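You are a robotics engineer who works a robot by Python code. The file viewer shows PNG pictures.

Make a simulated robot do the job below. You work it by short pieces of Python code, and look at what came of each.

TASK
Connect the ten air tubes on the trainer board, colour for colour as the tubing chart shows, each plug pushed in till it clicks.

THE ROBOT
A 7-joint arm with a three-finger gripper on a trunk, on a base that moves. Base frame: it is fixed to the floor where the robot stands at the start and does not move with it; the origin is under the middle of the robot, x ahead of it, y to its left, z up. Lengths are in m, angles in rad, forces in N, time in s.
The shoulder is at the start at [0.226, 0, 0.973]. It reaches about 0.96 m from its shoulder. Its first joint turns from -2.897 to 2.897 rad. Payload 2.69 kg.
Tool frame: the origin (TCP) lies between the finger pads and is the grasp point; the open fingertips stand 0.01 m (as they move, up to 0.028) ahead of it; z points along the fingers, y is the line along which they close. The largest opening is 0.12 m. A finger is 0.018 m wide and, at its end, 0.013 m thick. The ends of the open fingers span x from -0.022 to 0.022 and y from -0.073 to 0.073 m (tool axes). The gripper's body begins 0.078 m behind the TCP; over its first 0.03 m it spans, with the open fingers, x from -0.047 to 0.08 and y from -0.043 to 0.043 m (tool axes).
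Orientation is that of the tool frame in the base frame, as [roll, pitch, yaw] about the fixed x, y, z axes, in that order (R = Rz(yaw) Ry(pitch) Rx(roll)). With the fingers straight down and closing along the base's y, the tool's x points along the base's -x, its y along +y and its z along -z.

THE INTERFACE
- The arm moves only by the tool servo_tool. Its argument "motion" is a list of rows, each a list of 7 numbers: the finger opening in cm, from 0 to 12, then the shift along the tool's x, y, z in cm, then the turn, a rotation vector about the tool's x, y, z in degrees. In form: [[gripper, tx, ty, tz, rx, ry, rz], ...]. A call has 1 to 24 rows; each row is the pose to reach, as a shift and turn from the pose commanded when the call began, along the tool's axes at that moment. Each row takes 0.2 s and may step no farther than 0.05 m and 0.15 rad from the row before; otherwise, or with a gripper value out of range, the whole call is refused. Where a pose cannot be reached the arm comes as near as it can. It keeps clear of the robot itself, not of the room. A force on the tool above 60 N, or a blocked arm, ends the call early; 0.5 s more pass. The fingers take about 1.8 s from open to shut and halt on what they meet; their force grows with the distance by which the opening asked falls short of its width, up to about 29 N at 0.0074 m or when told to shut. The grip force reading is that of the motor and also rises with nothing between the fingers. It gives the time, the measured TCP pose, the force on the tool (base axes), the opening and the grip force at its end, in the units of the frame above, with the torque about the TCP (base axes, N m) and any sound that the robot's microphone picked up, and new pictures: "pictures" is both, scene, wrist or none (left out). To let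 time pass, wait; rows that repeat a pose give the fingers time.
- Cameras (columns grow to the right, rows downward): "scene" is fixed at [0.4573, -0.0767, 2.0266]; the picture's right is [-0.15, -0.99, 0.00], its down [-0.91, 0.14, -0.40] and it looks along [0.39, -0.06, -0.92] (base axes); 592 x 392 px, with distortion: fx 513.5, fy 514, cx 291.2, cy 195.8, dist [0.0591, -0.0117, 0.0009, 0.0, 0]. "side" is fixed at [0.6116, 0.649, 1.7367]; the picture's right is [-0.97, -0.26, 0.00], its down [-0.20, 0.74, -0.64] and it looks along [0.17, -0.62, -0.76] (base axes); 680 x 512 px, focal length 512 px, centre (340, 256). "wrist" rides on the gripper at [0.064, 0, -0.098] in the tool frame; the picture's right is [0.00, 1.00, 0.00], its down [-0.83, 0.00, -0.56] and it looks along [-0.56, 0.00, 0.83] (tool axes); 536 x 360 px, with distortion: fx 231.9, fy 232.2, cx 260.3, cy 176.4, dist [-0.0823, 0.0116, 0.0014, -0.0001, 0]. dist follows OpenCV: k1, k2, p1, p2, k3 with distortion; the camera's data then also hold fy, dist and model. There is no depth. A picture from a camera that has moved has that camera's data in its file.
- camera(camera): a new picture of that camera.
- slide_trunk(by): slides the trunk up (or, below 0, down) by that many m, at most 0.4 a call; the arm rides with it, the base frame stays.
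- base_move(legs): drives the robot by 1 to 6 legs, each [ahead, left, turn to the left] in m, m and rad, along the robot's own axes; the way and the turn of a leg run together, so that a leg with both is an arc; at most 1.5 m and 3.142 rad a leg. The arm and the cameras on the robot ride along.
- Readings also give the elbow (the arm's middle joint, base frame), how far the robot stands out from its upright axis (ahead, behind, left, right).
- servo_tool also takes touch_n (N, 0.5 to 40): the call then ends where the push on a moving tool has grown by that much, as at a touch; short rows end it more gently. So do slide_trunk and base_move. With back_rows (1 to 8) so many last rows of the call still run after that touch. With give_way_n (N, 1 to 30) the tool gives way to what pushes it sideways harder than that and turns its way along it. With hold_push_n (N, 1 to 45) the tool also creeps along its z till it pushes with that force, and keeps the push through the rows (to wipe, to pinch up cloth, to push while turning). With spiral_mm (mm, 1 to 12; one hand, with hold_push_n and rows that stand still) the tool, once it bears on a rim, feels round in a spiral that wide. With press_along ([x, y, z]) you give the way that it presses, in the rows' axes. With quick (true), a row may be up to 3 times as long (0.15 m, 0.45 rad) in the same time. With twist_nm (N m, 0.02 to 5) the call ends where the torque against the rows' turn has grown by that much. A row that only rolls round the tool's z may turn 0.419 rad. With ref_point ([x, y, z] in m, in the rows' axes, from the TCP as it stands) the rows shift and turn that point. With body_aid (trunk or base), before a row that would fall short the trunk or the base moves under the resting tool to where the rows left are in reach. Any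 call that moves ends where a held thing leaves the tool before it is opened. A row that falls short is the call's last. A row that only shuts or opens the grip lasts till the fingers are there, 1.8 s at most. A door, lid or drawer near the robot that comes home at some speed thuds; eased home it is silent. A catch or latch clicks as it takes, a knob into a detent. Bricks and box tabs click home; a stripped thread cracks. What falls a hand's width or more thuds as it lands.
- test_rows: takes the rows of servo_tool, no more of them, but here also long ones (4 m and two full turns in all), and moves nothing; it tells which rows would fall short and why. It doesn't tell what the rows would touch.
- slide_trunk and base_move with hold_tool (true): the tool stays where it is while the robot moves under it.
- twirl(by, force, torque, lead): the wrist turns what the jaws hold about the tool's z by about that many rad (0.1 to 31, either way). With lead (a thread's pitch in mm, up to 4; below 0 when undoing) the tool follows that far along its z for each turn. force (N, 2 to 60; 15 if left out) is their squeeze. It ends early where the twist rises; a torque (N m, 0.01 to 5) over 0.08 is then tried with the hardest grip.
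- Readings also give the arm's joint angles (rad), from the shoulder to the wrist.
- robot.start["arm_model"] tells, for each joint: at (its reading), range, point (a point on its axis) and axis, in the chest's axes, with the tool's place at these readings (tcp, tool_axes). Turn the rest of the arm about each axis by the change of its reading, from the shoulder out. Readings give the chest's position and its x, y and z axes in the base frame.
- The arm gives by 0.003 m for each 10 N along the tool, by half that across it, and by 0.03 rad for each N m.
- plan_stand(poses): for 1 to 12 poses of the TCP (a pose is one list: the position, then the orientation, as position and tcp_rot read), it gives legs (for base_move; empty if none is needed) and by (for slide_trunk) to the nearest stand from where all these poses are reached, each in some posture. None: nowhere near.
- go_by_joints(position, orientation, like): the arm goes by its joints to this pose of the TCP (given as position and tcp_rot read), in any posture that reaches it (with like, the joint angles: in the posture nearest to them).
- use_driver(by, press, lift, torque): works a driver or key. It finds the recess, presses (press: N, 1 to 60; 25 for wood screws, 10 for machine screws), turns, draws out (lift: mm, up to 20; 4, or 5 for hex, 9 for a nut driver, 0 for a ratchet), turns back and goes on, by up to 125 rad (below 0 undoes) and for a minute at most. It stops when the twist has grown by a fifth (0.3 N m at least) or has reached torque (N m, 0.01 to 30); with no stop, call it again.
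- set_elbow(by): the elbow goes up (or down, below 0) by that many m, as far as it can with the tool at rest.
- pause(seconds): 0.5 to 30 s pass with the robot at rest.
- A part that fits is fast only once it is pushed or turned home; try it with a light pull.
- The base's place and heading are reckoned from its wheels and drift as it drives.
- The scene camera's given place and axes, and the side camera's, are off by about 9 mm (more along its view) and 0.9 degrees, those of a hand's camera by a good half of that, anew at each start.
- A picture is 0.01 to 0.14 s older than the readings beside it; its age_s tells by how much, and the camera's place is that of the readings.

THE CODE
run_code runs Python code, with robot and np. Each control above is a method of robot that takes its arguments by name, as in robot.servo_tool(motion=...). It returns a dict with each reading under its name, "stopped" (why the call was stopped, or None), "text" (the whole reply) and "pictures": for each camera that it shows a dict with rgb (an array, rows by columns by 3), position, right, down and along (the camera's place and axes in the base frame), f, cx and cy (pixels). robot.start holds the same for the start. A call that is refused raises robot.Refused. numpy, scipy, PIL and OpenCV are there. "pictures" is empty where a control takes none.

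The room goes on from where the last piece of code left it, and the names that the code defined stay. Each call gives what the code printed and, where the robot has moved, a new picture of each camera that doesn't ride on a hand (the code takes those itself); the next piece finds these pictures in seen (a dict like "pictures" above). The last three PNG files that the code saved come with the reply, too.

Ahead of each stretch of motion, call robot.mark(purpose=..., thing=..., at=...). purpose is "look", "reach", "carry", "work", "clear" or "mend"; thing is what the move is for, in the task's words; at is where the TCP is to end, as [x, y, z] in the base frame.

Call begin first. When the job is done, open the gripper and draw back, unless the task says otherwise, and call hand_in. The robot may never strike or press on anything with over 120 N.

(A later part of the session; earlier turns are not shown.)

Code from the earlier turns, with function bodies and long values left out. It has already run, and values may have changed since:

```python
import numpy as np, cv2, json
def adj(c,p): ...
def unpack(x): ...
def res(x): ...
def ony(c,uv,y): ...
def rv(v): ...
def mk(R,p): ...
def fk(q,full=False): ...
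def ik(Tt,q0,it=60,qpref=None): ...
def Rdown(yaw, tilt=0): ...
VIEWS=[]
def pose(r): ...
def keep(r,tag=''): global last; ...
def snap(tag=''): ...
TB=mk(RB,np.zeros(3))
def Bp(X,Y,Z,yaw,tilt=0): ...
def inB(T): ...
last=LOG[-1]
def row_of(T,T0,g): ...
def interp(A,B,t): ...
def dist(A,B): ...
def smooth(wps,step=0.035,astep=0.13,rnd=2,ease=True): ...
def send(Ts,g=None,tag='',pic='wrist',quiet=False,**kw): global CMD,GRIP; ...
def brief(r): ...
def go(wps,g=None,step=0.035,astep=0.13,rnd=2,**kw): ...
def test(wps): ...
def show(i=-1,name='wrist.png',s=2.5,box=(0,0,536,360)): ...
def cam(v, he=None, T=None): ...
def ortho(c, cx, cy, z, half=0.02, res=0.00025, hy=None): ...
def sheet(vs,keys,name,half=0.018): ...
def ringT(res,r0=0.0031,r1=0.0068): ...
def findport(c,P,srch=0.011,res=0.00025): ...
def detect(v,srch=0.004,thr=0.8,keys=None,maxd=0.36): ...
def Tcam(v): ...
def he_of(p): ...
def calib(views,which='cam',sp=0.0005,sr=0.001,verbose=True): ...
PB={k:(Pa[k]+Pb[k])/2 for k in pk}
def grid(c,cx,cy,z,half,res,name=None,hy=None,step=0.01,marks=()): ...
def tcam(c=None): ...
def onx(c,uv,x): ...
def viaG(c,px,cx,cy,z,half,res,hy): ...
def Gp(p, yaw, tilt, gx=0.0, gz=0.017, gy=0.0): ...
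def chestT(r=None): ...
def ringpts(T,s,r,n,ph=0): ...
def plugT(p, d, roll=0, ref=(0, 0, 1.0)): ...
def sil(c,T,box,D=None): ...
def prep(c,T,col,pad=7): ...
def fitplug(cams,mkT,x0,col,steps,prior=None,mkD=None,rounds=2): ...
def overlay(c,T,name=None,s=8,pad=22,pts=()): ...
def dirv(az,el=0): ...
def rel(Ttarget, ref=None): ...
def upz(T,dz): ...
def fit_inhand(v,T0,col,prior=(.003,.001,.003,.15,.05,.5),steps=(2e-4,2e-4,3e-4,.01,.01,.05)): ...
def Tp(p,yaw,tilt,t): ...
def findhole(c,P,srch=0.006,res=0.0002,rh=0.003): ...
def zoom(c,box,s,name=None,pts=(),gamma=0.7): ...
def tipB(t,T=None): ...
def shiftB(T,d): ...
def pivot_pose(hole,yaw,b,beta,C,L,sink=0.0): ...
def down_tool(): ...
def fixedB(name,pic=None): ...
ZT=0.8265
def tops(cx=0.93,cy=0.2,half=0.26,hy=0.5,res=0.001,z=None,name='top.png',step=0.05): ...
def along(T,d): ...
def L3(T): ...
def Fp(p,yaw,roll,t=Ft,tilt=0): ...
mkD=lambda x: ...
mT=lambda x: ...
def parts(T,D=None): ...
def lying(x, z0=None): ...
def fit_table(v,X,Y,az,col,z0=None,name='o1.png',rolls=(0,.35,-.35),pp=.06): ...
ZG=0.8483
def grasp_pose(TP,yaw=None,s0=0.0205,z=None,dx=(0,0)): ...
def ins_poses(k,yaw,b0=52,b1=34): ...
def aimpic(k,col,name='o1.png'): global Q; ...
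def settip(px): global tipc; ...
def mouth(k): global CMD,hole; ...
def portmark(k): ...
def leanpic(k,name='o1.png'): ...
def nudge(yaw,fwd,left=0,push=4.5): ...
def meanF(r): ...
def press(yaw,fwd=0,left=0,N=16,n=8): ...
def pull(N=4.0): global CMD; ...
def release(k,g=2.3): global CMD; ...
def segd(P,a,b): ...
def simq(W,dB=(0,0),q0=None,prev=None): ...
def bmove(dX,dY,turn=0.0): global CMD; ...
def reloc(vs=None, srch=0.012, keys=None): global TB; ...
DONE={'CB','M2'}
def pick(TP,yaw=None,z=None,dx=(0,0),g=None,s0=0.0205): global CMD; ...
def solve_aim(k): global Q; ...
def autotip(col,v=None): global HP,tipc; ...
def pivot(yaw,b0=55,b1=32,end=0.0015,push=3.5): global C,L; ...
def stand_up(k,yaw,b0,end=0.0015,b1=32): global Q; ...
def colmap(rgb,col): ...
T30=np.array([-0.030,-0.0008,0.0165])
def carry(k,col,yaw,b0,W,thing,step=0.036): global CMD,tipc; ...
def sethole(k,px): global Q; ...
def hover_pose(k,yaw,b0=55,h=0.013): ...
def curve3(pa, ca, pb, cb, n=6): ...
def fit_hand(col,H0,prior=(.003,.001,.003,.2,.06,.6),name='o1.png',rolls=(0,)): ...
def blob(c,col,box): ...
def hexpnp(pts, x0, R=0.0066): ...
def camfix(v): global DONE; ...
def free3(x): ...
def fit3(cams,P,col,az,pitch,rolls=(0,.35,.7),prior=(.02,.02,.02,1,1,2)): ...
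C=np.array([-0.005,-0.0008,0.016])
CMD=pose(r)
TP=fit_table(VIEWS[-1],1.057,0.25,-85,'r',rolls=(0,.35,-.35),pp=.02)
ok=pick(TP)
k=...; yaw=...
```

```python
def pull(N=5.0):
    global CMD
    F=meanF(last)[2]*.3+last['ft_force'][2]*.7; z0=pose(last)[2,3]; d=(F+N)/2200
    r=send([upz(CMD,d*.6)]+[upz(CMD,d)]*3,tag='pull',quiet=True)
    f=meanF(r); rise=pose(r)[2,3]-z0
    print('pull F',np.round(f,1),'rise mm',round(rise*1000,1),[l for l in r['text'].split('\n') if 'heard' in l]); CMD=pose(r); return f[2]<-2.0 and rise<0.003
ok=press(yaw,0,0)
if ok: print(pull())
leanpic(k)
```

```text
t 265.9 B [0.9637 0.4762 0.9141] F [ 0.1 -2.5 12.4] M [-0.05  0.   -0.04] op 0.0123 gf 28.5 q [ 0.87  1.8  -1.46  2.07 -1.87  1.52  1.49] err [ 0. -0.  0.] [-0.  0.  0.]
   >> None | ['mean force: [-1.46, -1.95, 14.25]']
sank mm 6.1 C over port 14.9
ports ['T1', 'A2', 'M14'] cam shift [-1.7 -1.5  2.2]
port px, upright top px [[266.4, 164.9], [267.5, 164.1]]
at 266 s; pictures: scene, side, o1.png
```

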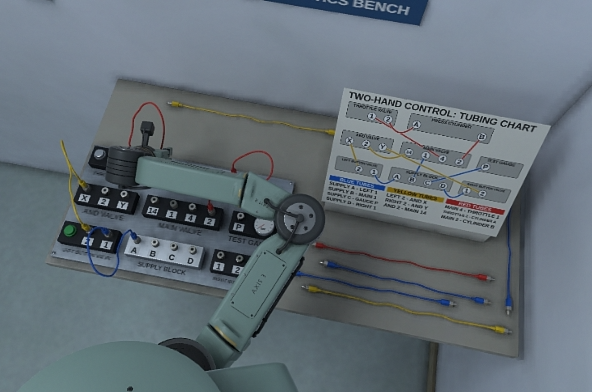

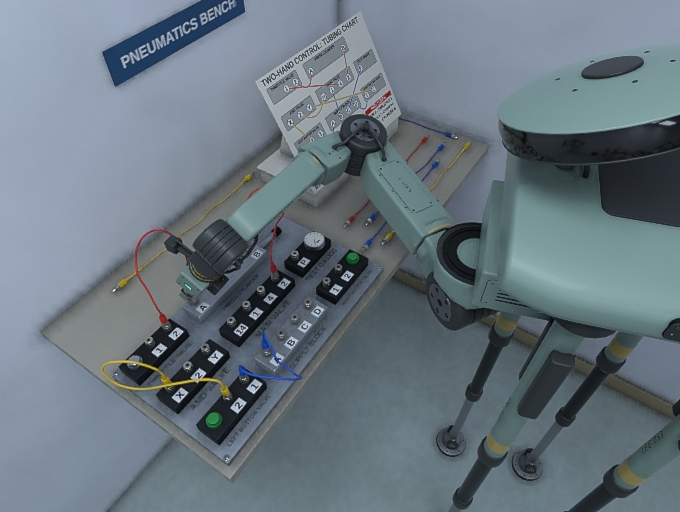

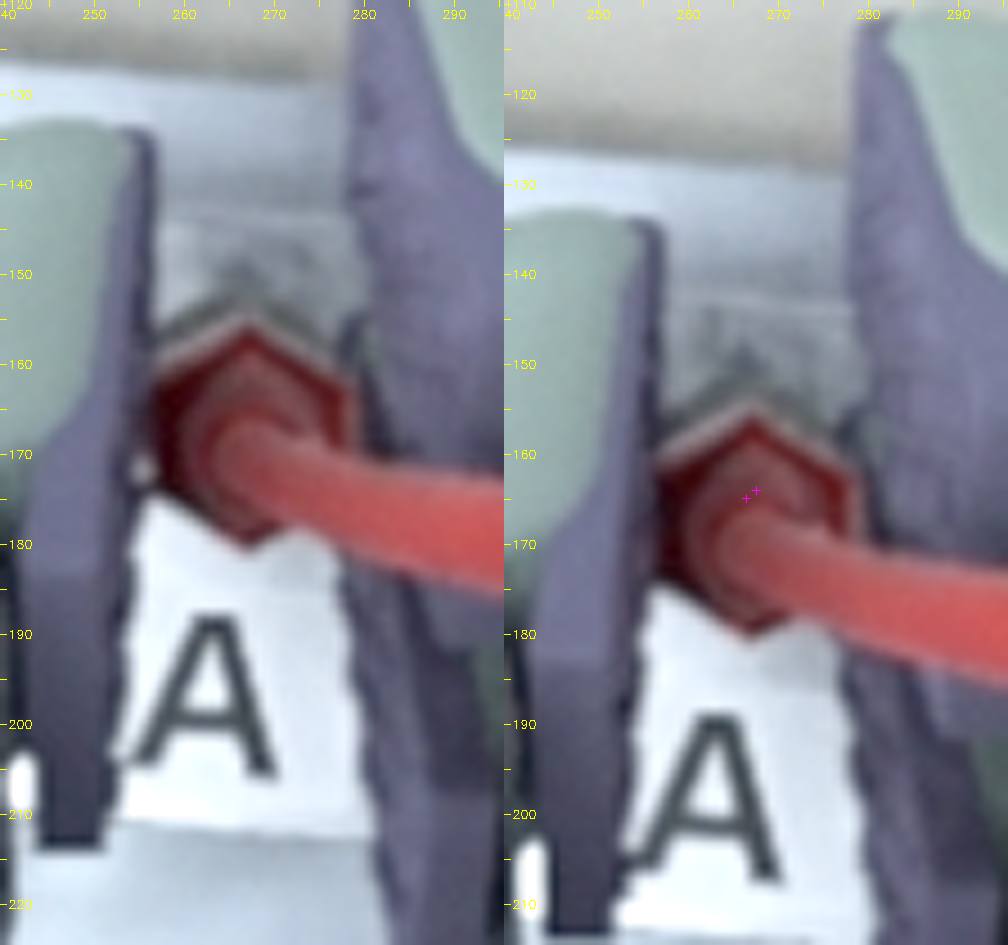

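```python
def rock(yaw,deg,N=19,left=0.0,n=7):
    # turn the hand about the plug's tip so that the plug's top goes towards the camera side by deg
    a=np.radians(yaw); P=tipB(C,CMD)-[0,0,0.022]; ax=np.array([-np.sin(a),np.cos(a),0]); z0=pose(last)[2,3]; Ts=[]
    for t in [.5,1]+[1]*(n-2):
        R=rv(ax*np.radians(deg)*t); Ts.append(shiftB(TB@mk(R,P-R@P)@inB(CMD),ax*left*t))
    r=send(Ts,g=0.2,hold_push_n=N,press_along=down_tool(),tag='press')
    print('sank mm',round((z0-pose(r)[2,3])*1000,1),'C over port',round((tipB(C)[2]-PB['T1'][2])*1000,1)); return 'snap' in r['text'] or 'click' in r['text']
ok=rock(yaw,3,19,left=-0.0004)
if ok: print(pull())
leanpic(k)
```

```text
t 267.5 B [0.9665 0.4756 0.9126] F [-0.7 -1.7 18.2] M [-0.06  0.03  0.  ] op 0.0123 gf 28.6 q [ 0.86  1.79 -1.45  2.04 -1.83  1.52  1.46] err [0. 0. 0.] [-0.  0.  0.]
   >> None | ['mean force: [-0.59, -2.0, 18.08]', 'heard: snap']
sank mm 1.5 C over port 13.2
pull F [ 0.9 -0.6 -0.9] rise mm 0.1 []
False
ports ['A2', 'M14'] cam shift [-2.8 -1.   1.8]
port px, upright top px [[266.3, 165.6], [267.3, 166.7]]
at 268 s; pictures: scene, side, o1.png
```

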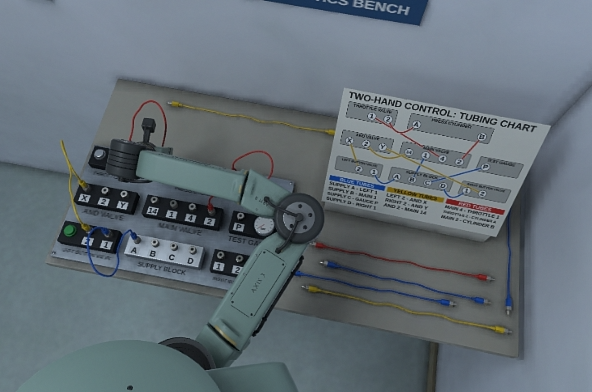

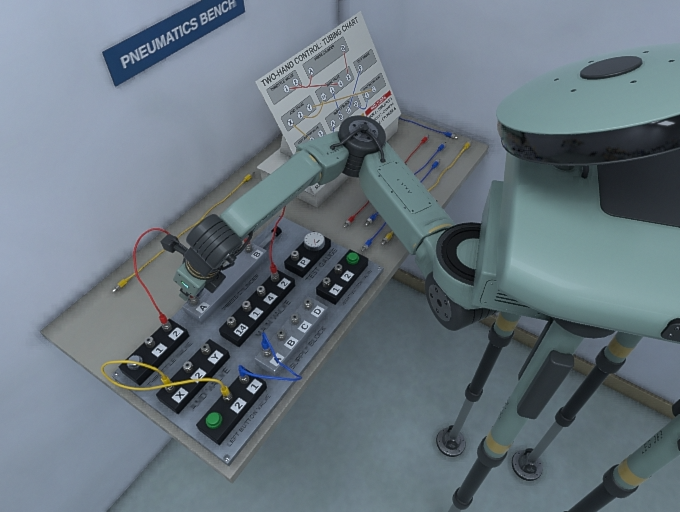

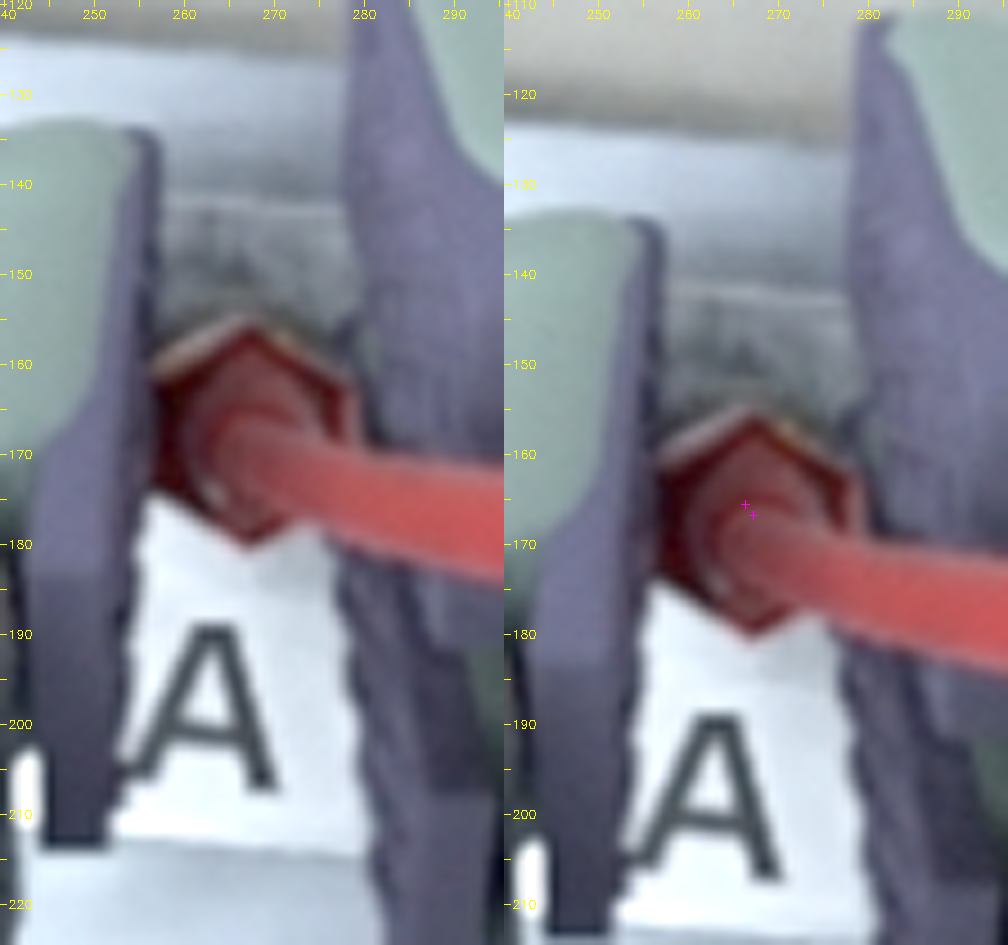

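```python
def pull(N=4.0):
    global CMD
    F=meanF(last)[2]*.3+last['ft_force'][2]*.7; z0=pose(last)[2,3]; d=(F+N)/2050+0.0008
    r=send([upz(CMD,d*.6)]+[upz(CMD,d)]*3,tag='pull',quiet=True)
    f=meanF(r); rise=pose(r)[2,3]-z0
    print('pull F',np.round(f,1),'rise mm',round(rise*1000,1),[l for l in r['text'].split('\n') if 'heard' in l]); CMD=pose(r); return f[2]<-1.8 and rise<0.003
z0=pose(last)[2,3]; r=send([upz(CMD,0.0014)]*3,tag='pull',quiet=True); F=meanF(r); print(F,(pose(r)[2,3]-z0)*1000); CMD=pose(r)
if F[2]<-2.0:
    DONE.add(k); release(k)
    Th=Bp(0.846,0.0595,0.885,-90)
    W=[along(CMD,[-0.012,0,-.05]),Bp(0.86,0.45,1.02,-5,20),Bp(0.80,0.25,1.03,-50,3),Bp(0.835,0.07,0.97,-86),Th]
    simq(W); test(W)
```

```text
[-0.7589 -1.5104 -5.82  ] 0.0
[ 0.88  1.83 -1.35  2.1  -1.74  1.59  1.5 ] 0.0 elbow [0.79 0.11 1.13] wrist [0.82 0.47 1.16] chart gap 0.169
[ 0.92  1.96 -1.16  2.09 -1.37  1.75  1.66] 0.0 elbow [0.77 0.1  1.18] wrist [0.78 0.46 1.24] chart gap 0.193
[ 1.58  1.97 -1.02  2.18 -0.97  1.77  1.98] 0.0 elbow [ 0.61 -0.04  1.18] wrist [0.79 0.26 1.27] chart gap 0.25
[ 1.91  1.89 -1.26  2.03 -1.14  1.69  2.04] 0.0 elbow [ 0.51 -0.09  1.15] wrist [0.83 0.07 1.21] chart gap 0.131
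[ 1.9   1.8  -1.44  2.08 -1.3   1.57  2.11] 0.0 elbow [ 0.52 -0.1   1.11] wrist [0.85 0.06 1.12] chart gap 0.077
every row is in reach
at 270 s; pictures: scene, side
```

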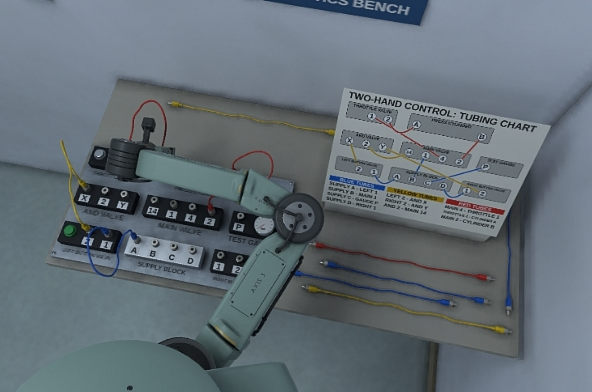

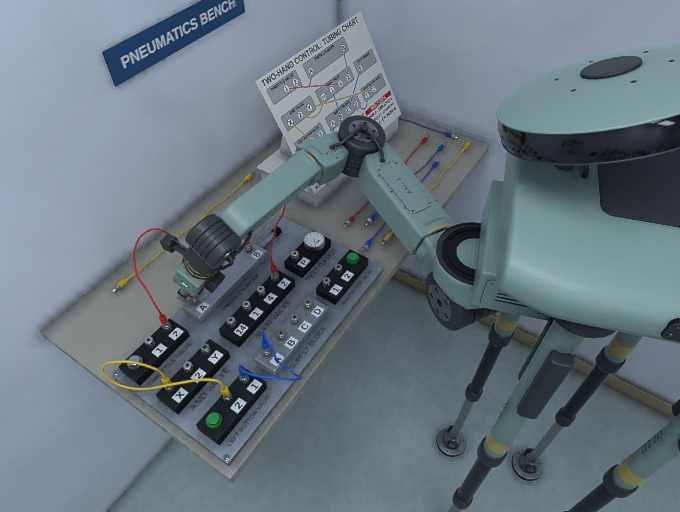

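```python
tipc=T30.copy(); C=np.array([-0.005,-0.0010,0.0165]); L=0.025
for kk,yy in [('M4',-35),('M4',-20),('T1',5),('M14',-10)]:
    print(kk,yy); simq(ins_poses(kk,yy,48,32)[1:3]); test(ins_poses(kk,yy,48,32))
```

```text
M4 -35
[ 0.82  2.04 -1.6   2.38 -1.78  1.88  2.45] 0.0 elbow [0.78 0.13 1.19] wrist [0.72 0.47 1.07] chart gap 0.18
[ 0.95  1.98 -1.43  2.31 -1.59  1.78  2.3 ] 0.0 elbow [0.77 0.09 1.17] wrist [0.76 0.45 1.12] chart gap 0.227
every row is in reach
M4 -20
[ 0.95  1.97 -1.52  2.5  -1.95  1.81  2.23] 0.0 elbow [0.77 0.09 1.17] wrist [0.7  0.43 1.07] chart gap 0.178
[ 1.04  1.92 -1.36  2.4  -1.68  1.71  2.05] 0.0 elbow [0.76 0.06 1.16] wrist [0.74 0.42 1.12] chart gap 0.224
every row is in reach
T1 5
[ 0.53  1.82 -1.61  1.96 -2.19  1.55  1.73] 0.0 elbow [0.83 0.22 1.11] wrist [0.8  0.58 1.07] chart gap 0.162
[ 0.53  1.81 -1.5   1.82 -1.88  1.57  1.56] 0.0 elbow [0.83 0.22 1.11] wrist [0.84 0.58 1.12] chart gap 0.187
every row is in reach
M14 -10
[ 0.71  1.95 -1.56  2.38 -1.98  1.79  2.17] 0.0 elbow [0.8  0.16 1.16] wrist [0.7  0.5  1.07] chart gap 0.172
[ 0.79  1.91 -1.42  2.28 -1.71  1.71  2.01] 0.0 elbow [0.8  0.14 1.15] wrist [0.73 0.49 1.12] chart gap 0.197
every row is in reach
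at 270 s; pictures: scene, side
```

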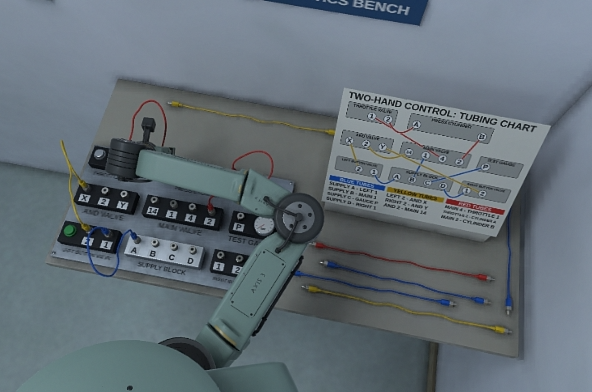

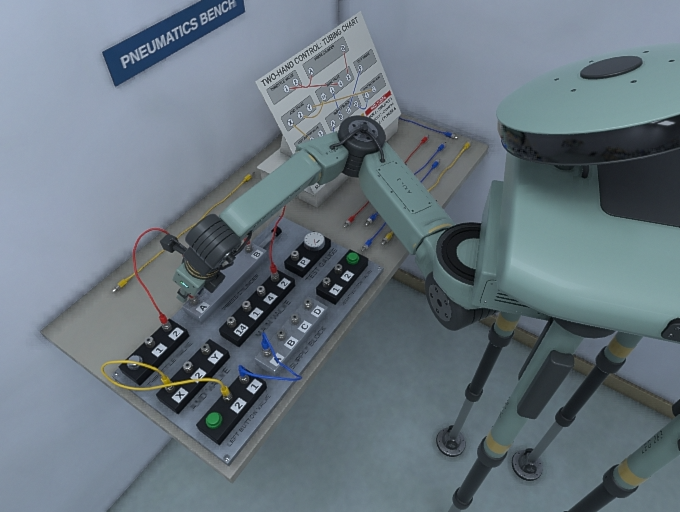

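```python
robot.mark(purpose='reach',thing='red tube, left plug',at=L3(Bp(0.846,0.0595,ZG,-90)))
go(W,g=2.1,step=0.042,astep=0.145,tag='hover'); show(name='w1.png',s=2)
TP=fit_table(VIEWS[-1],0.846,0.064,90,'r',rolls=(0,),pp=.02)
```

```text
t 273.9 B [0.8474 0.057  0.8868] F [-0.3 -0.5  1.2] M [-0.02 -0.01 -0.02] op 0.0211 gf 0.0 q [ 1.89  1.76 -1.41  2.08 -1.33  1.61  2.11] err [ 2.5 -1.4 -1.8] [ 0.26 -0.   -0.26]
plug body [0.8506 0.0592] az 90.3 pitch -0.2 roll 1.8 e 0.005 collar [0.8506 0.0752 0.8326]
at 274 s; pictures: scene, side, w1.png, o1.png
```

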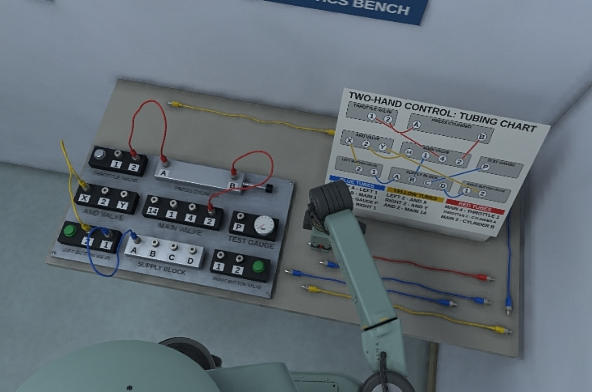

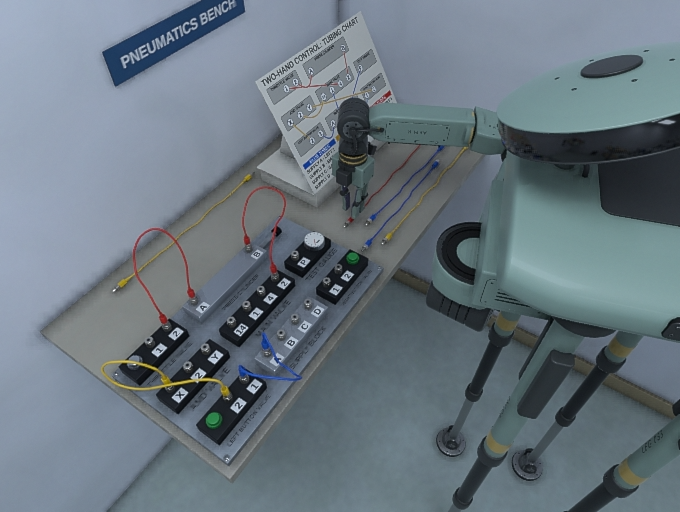

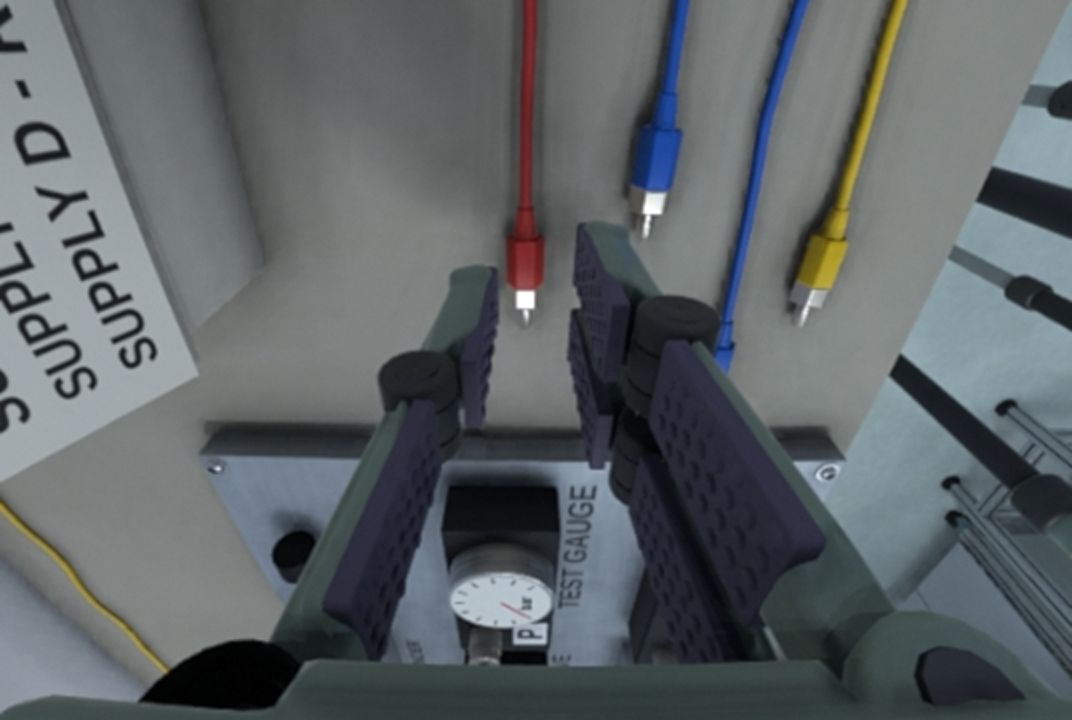

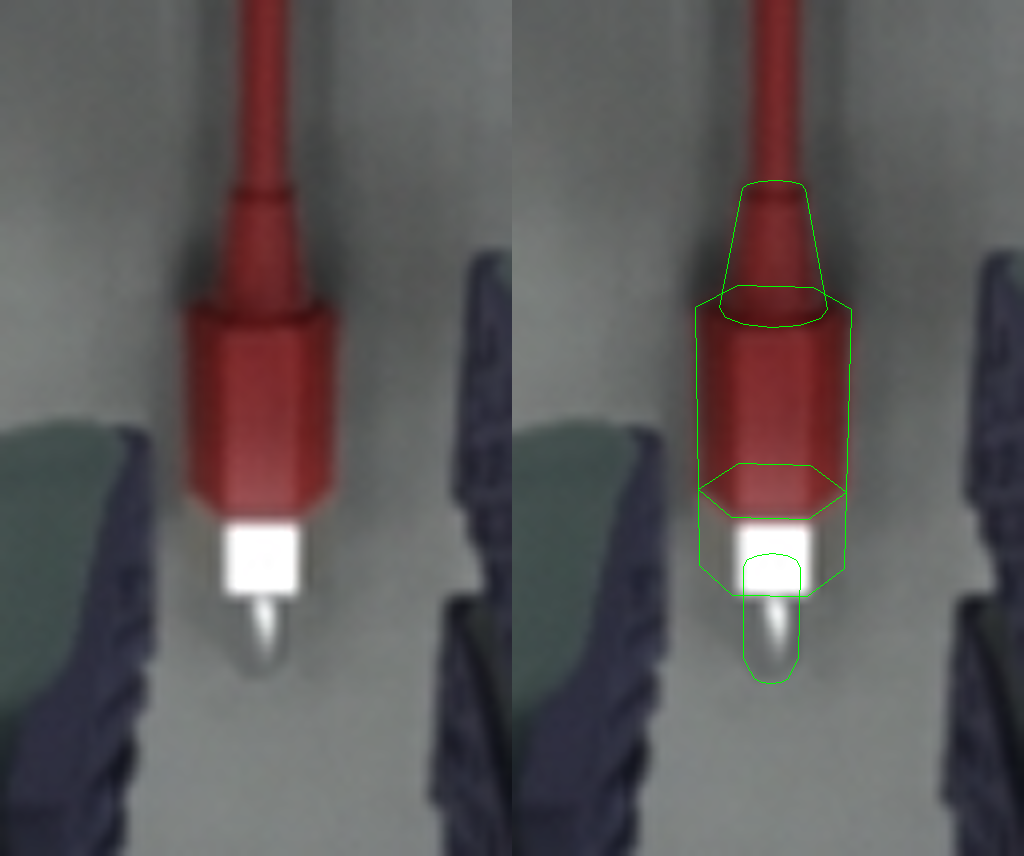

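```python
ok=pick(TP); print(ok)
if ok:
    k='M4'; yaw=-25
    carry(k,'r',yaw,48,[Bp(0.85,0.075,0.91,-88,0),Bp(0.835,0.24,1.0,-66,15),Bp(0.84,0.375,0.99,-36,38)],'red tube plug to main valve port 4')
```

```text
down: stopped True dz mm -0.6 F [0.3 0.1 0.7]
t 277.7 B [0.8511 0.0558 0.8476] F [-1.   1.1  0. ] M [-0.01 -0.03  0.01] op 0.0134 gf 17.4 q [ 1.88  1.71 -1.48  2.08 -1.4   1.58  2.11] err [-0.   0.   0.1] [-0.  0. -0.]
   >> None | ['mean force: [-0.35, -0.04, -0.01]']
True
t 281.2 B [0.872  0.3748 0.9277] F [ 0.3 -0.6  0.2] M [ 0.04 -0.04  0.02] op 0.0138 gf 16.0 q [ 0.93  2.   -1.49  2.44 -1.86  1.84  2.26] err [-0.2 -1.9  1.5] [-0.13 -0.56 -0.12]
tipc [-29.   -0.7  16. ] px [265.8 194.2] slant 0.9 e 0.032
others {'AY': [1.0, -2.2], 'M14': [1.2, -0.5], 'GP': [2.1, 3.8], 'R1': [4.0, 3.5], 'R2': [4.3, 4.5]} 
hole [1.3 1.7] score 1.17
at 281 s; pictures: scene, side, w1.png, o1.png
```

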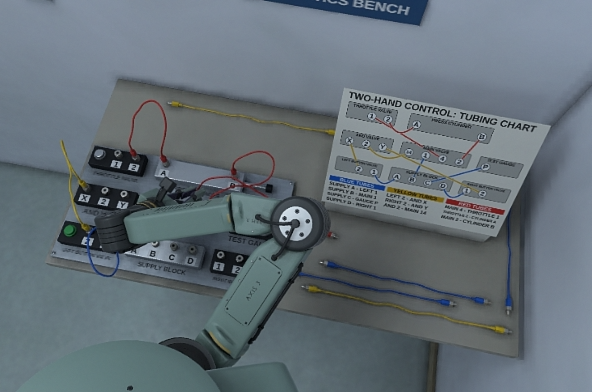

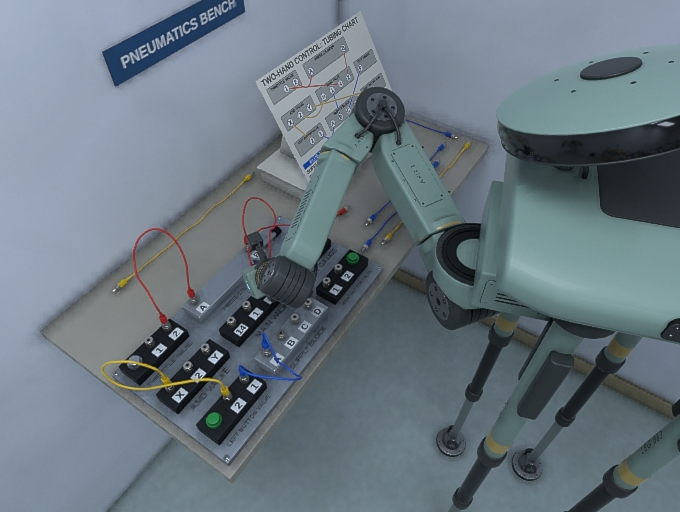

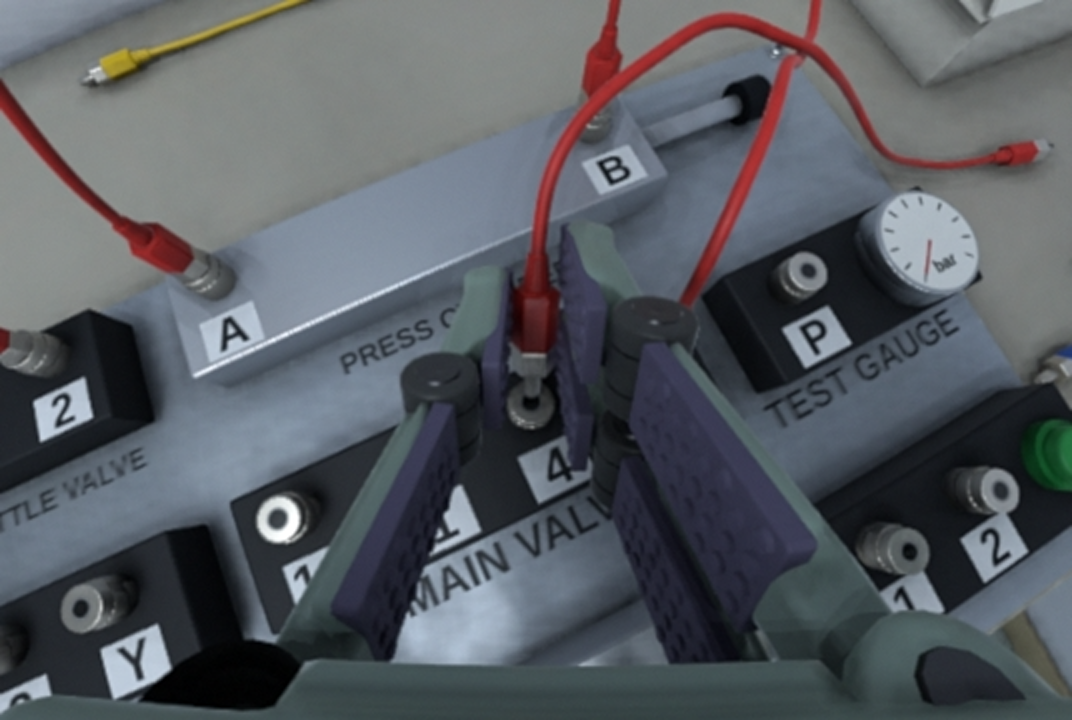

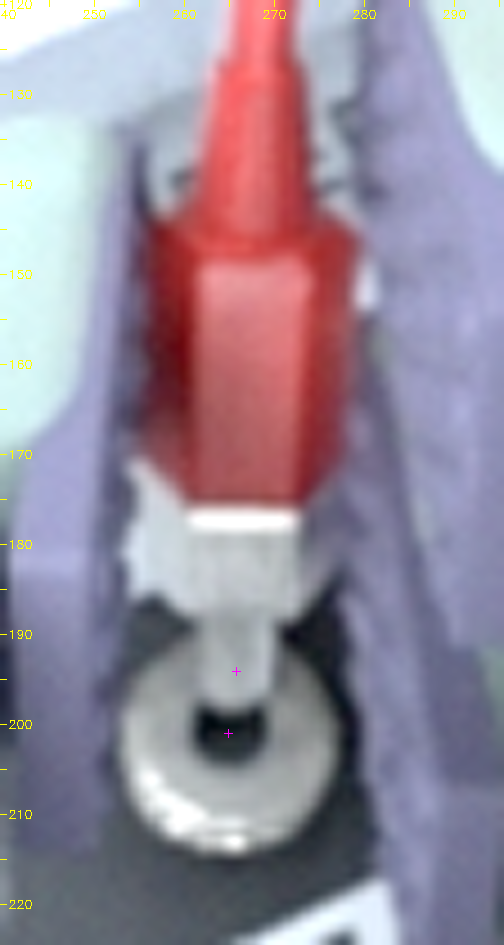

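```python
sethole(k,(265,200.8))
print(stand_up(k,yaw,48,end=0.0022))
```

```text
hole [1.4 1.5 0. ]
cam shift [-1.8 -1.3  3.6] to go [ -1.6   0.9 -16.5]
mouth: stopped True tip over port top mm 2.3 F [-0.1  0.7  0.2] []
pivot: F fwd,left,up [2.  1.5 3. ] op 0.0124 gf 13.2 None []
ports ['AY', 'M14', 'GP', 'SC', 'R1', 'R2'] cam shift [-1.8 -0.2  1.2]
port px, upright top px [[264.4, 165.2], [265.3, 164.0]]
True
at 286 s; pictures: scene, side, o1.png
```

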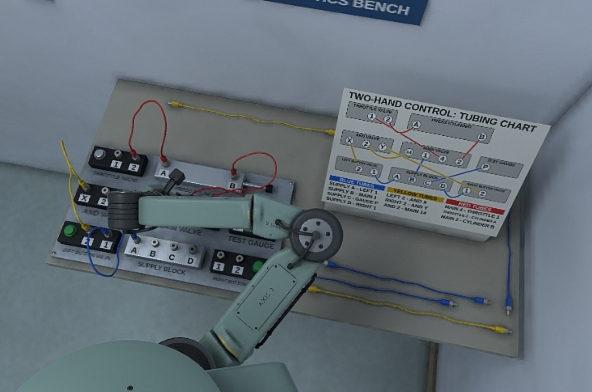

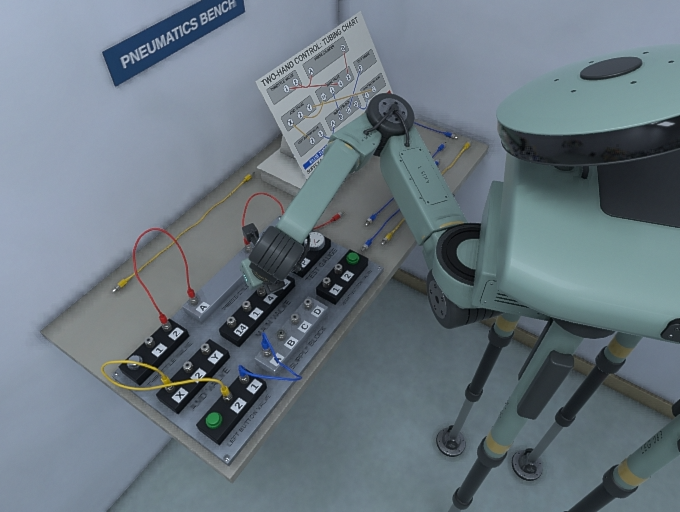

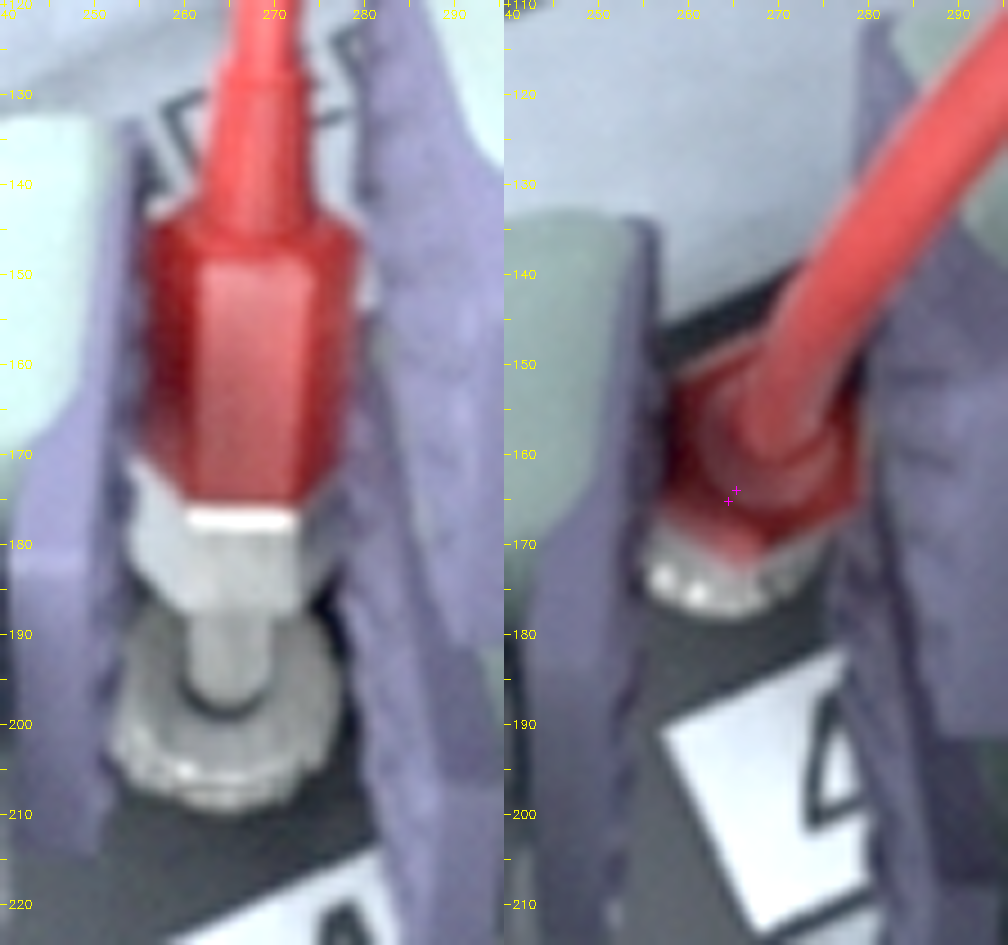

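```python
r=nudge(yaw,-0.003,0.0013); leanpic(k,'o2.png')
ok=press(yaw,0,0,N=17)
if ok: print(pull())
leanpic(k)
```

```text
t 287.6 B [0.8586 0.3803 0.9206] F [ 3.  -2.   4.1] M [-0.05 -0.16 -0.02] op 0.0119 gf 13.6 q [ 1.    1.91 -1.38  2.37 -1.67  1.77  2.14] err [0. 0. 0.] [ 0. -0.  0.]
   >> None | ['mean force: [1.72, -2.06, 2.97]']
ports ['AY', 'M14', 'GP', 'SC', 'R1', 'R2'] cam shift [-1.8 -0.4  1. ]
port px, upright top px [[265.5, 160.9], [266.8, 158.5]]
t 290.0 B [0.8595 0.3808 0.9138] F [ 2.5 -0.9 14.9] M [-0.02 -0.15  0.01] op 0.0119 gf 29.0 q [ 0.99  1.91 -1.4   2.37 -1.68  1.76  2.15] err [ 0.  0. -0.] [-0.  0. -0.]
   >> None | ['mean force: [2.29, -1.8, 13.77]', 'heard: snap']
sank mm 6.8 C over port 14.6
pull F [ 3.4 -0.5 -8.2] rise mm 0.2 []
True
ports ['AY', 'M14', 'GP', 'SC', 'R1', 'R2'] cam shift [-2.6 -0.8  1.4]
port px, upright top px [[266.0, 160.8], [267.3, 159.3]]
at 291 s; pictures: scene, side, o2.png, o1.png
```

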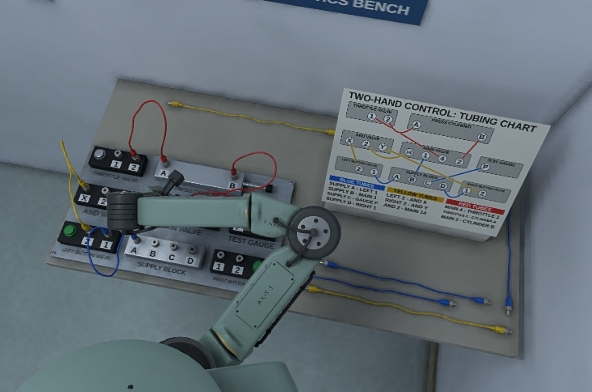

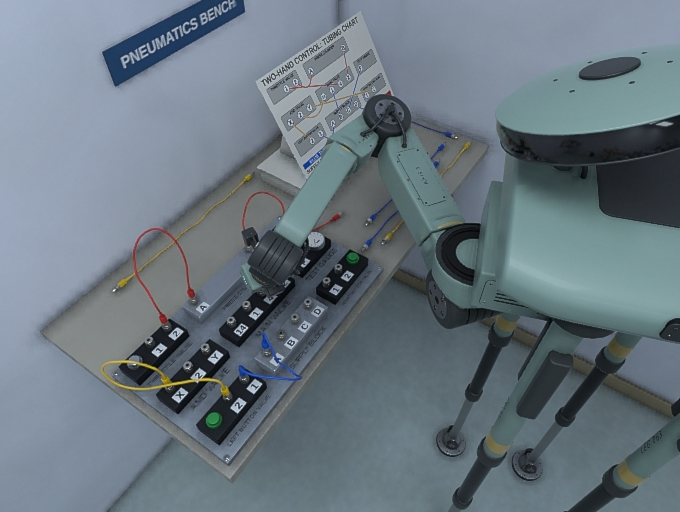

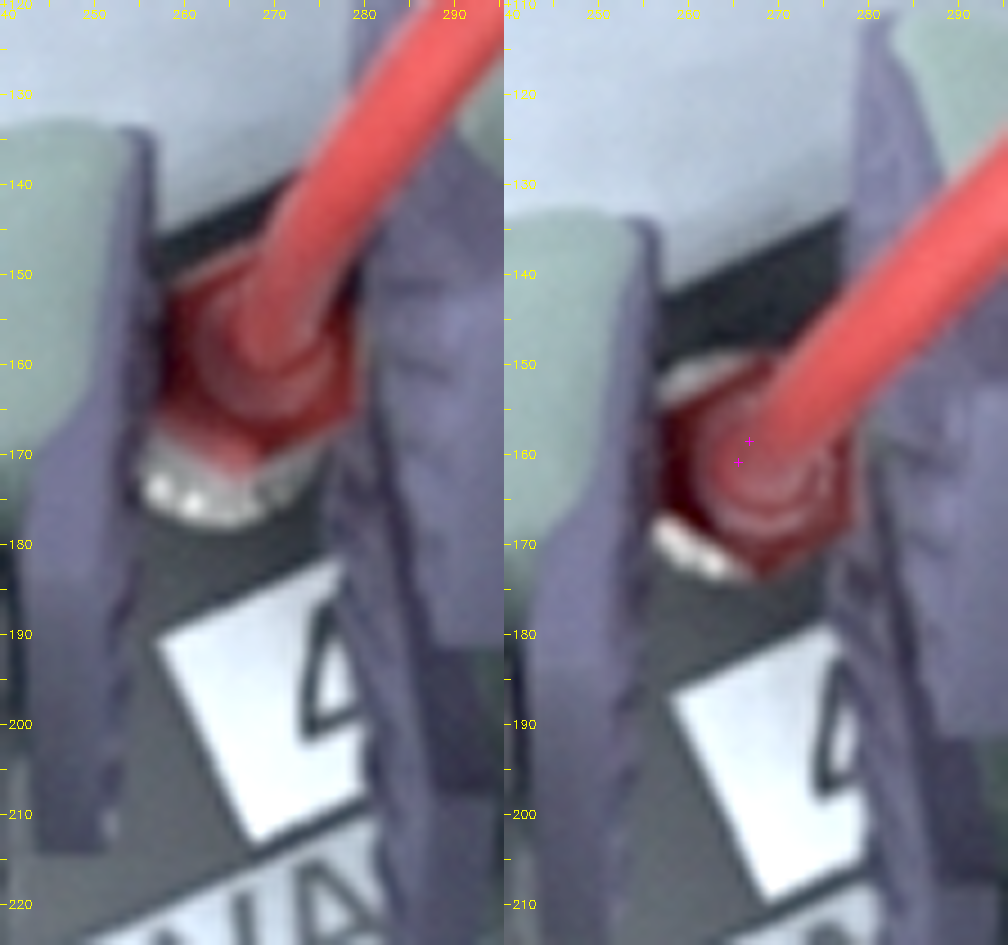

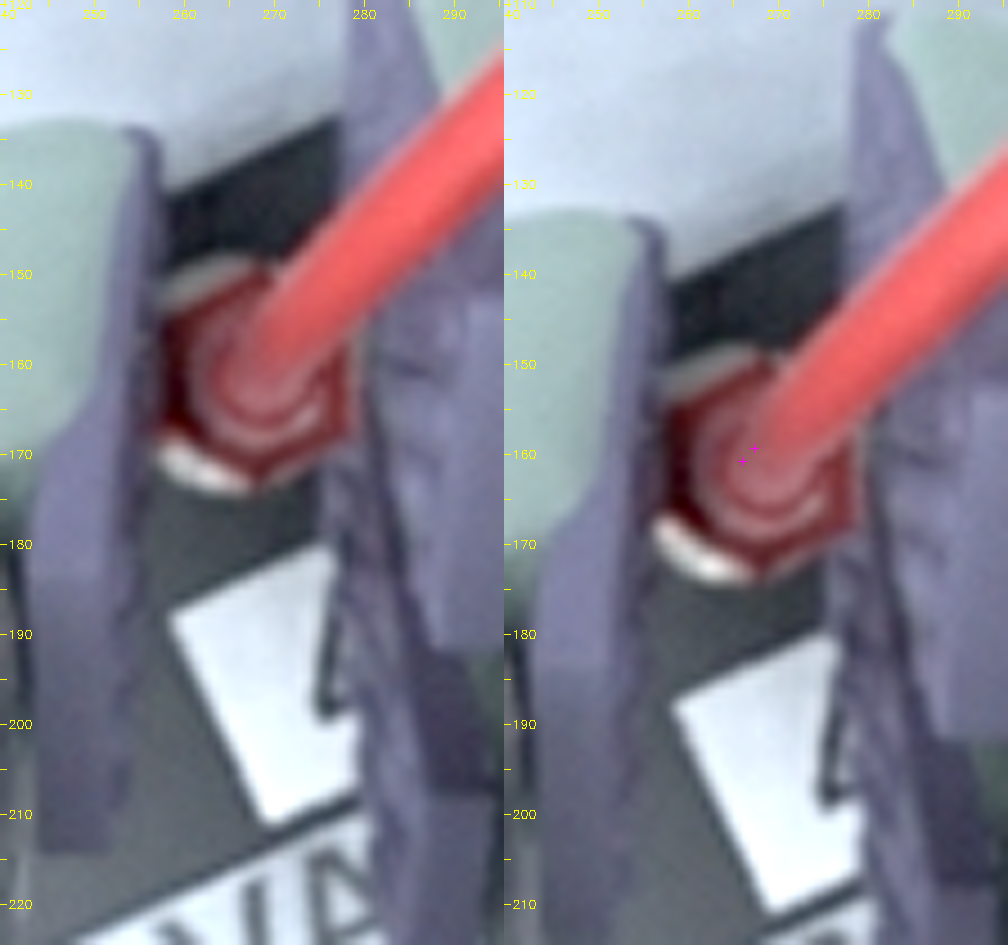

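```python
DONE.add(k)
show(name='w1.png',s=2)
tops(0.88,0.12,0.14,0.2,res=0.0004,z=ZT+0.006,step=0.02)
```

```text
at 291 s; pictures: w1.png, top.png
```

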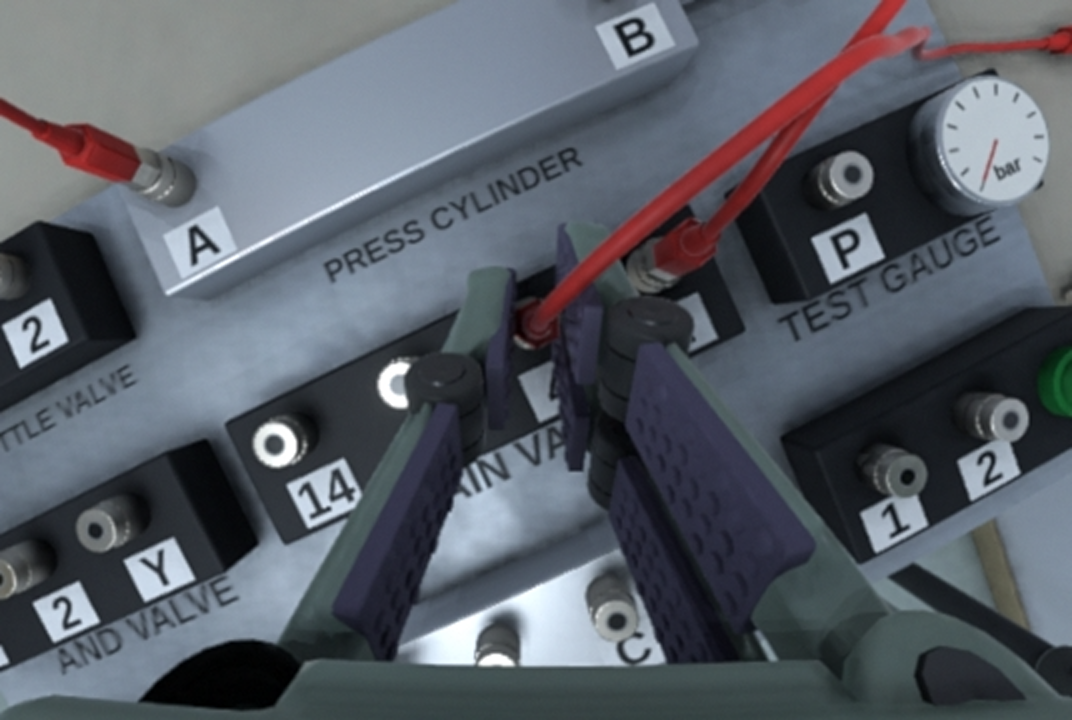

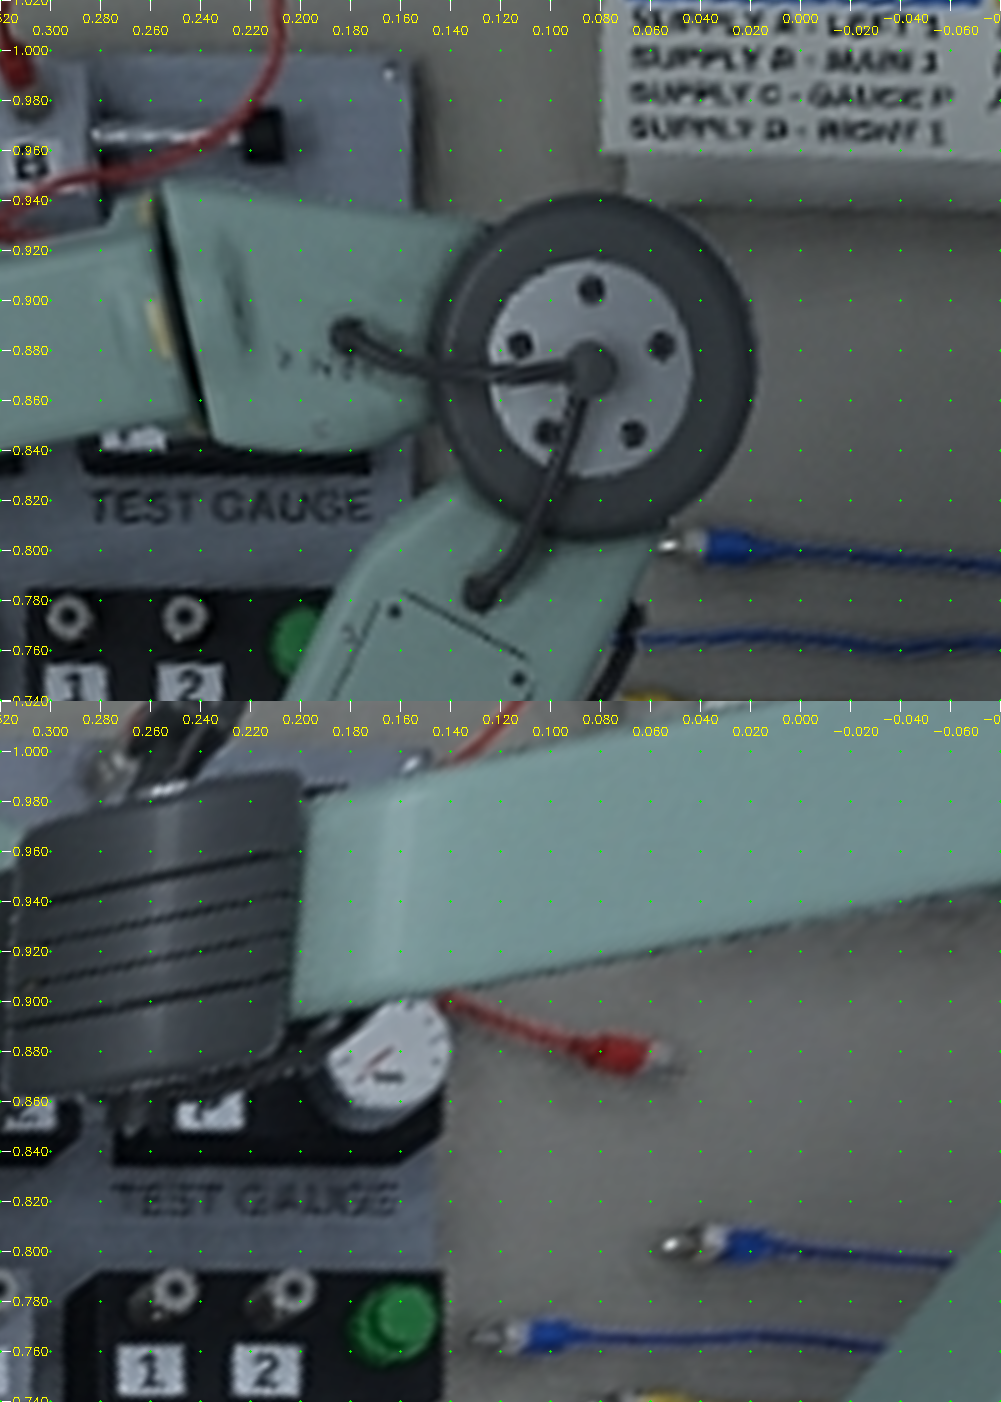

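```python
release(k)
Th=Bp(0.880,0.083,0.885,78)
W=[along(CMD,[-0.012,0,-.05]),Bp(0.80,0.37,1.02,-10,15),Bp(0.81,0.18,1.04,40,3),Bp(0.872,0.085,0.97,74),Th]
simq(W); test(W)
robot.mark(purpose='reach',thing='red tube, free plug',at=L3(Bp(0.880,0.083,ZG,78)))
go(W,g=2.1,step=0.042,astep=0.145,tag='hover'); show(name='w1.png',s=2)
TP=fit_table(VIEWS[-1],0.882,0.075,-102,'r',rolls=(0,.35,-.35),pp=.04)
```

```text
[ 0.97  2.   -1.29  2.39 -1.52  1.79  2.21] 0.0 elbow [0.76 0.09 1.18] wrist [0.71 0.45 1.15] chart gap 0.226
[ 1.2   1.97 -1.    2.27 -1.16  1.74  1.71] 0.0 elbow [0.71 0.03 1.18] wrist [0.74 0.38 1.25] chart gap 0.247
[ 1.78  1.93 -1.01  2.11 -0.97  1.76  0.16] 0.0 elbow [ 0.55 -0.07  1.17] wrist [0.8  0.17 1.28] chart gap 0.211
[ 1.79  1.89 -1.29  1.94 -1.17  1.7  -0.72] 0.0 elbow [ 0.56 -0.08  1.14] wrist [0.87 0.09 1.21] chart gap 0.1
[ 1.77  1.79 -1.45  2.01 -1.32  1.58 -0.77] 0.0 elbow [ 0.56 -0.09  1.11] wrist [0.88 0.08 1.12] chart gap 0.048
every row is in reach
t 295.6 B [0.8802 0.0844 0.8828] F [0.  1.1 0.6] M [ 0.   -0.03  0.01] op 0.021 gf 0.0 q [ 1.77  1.74 -1.43  2.01 -1.35  1.62 -0.76] err [ 1.4 -0.1  2.2] [-0.03  0.46  0.15]
plug body [0.8844 0.0724] az -103.3 pitch -0.9 roll 4.6 e 0.01 collar [0.8807 0.0568 0.833 ]
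at 296 s; pictures: scene, side, w1.png, o1.png
```

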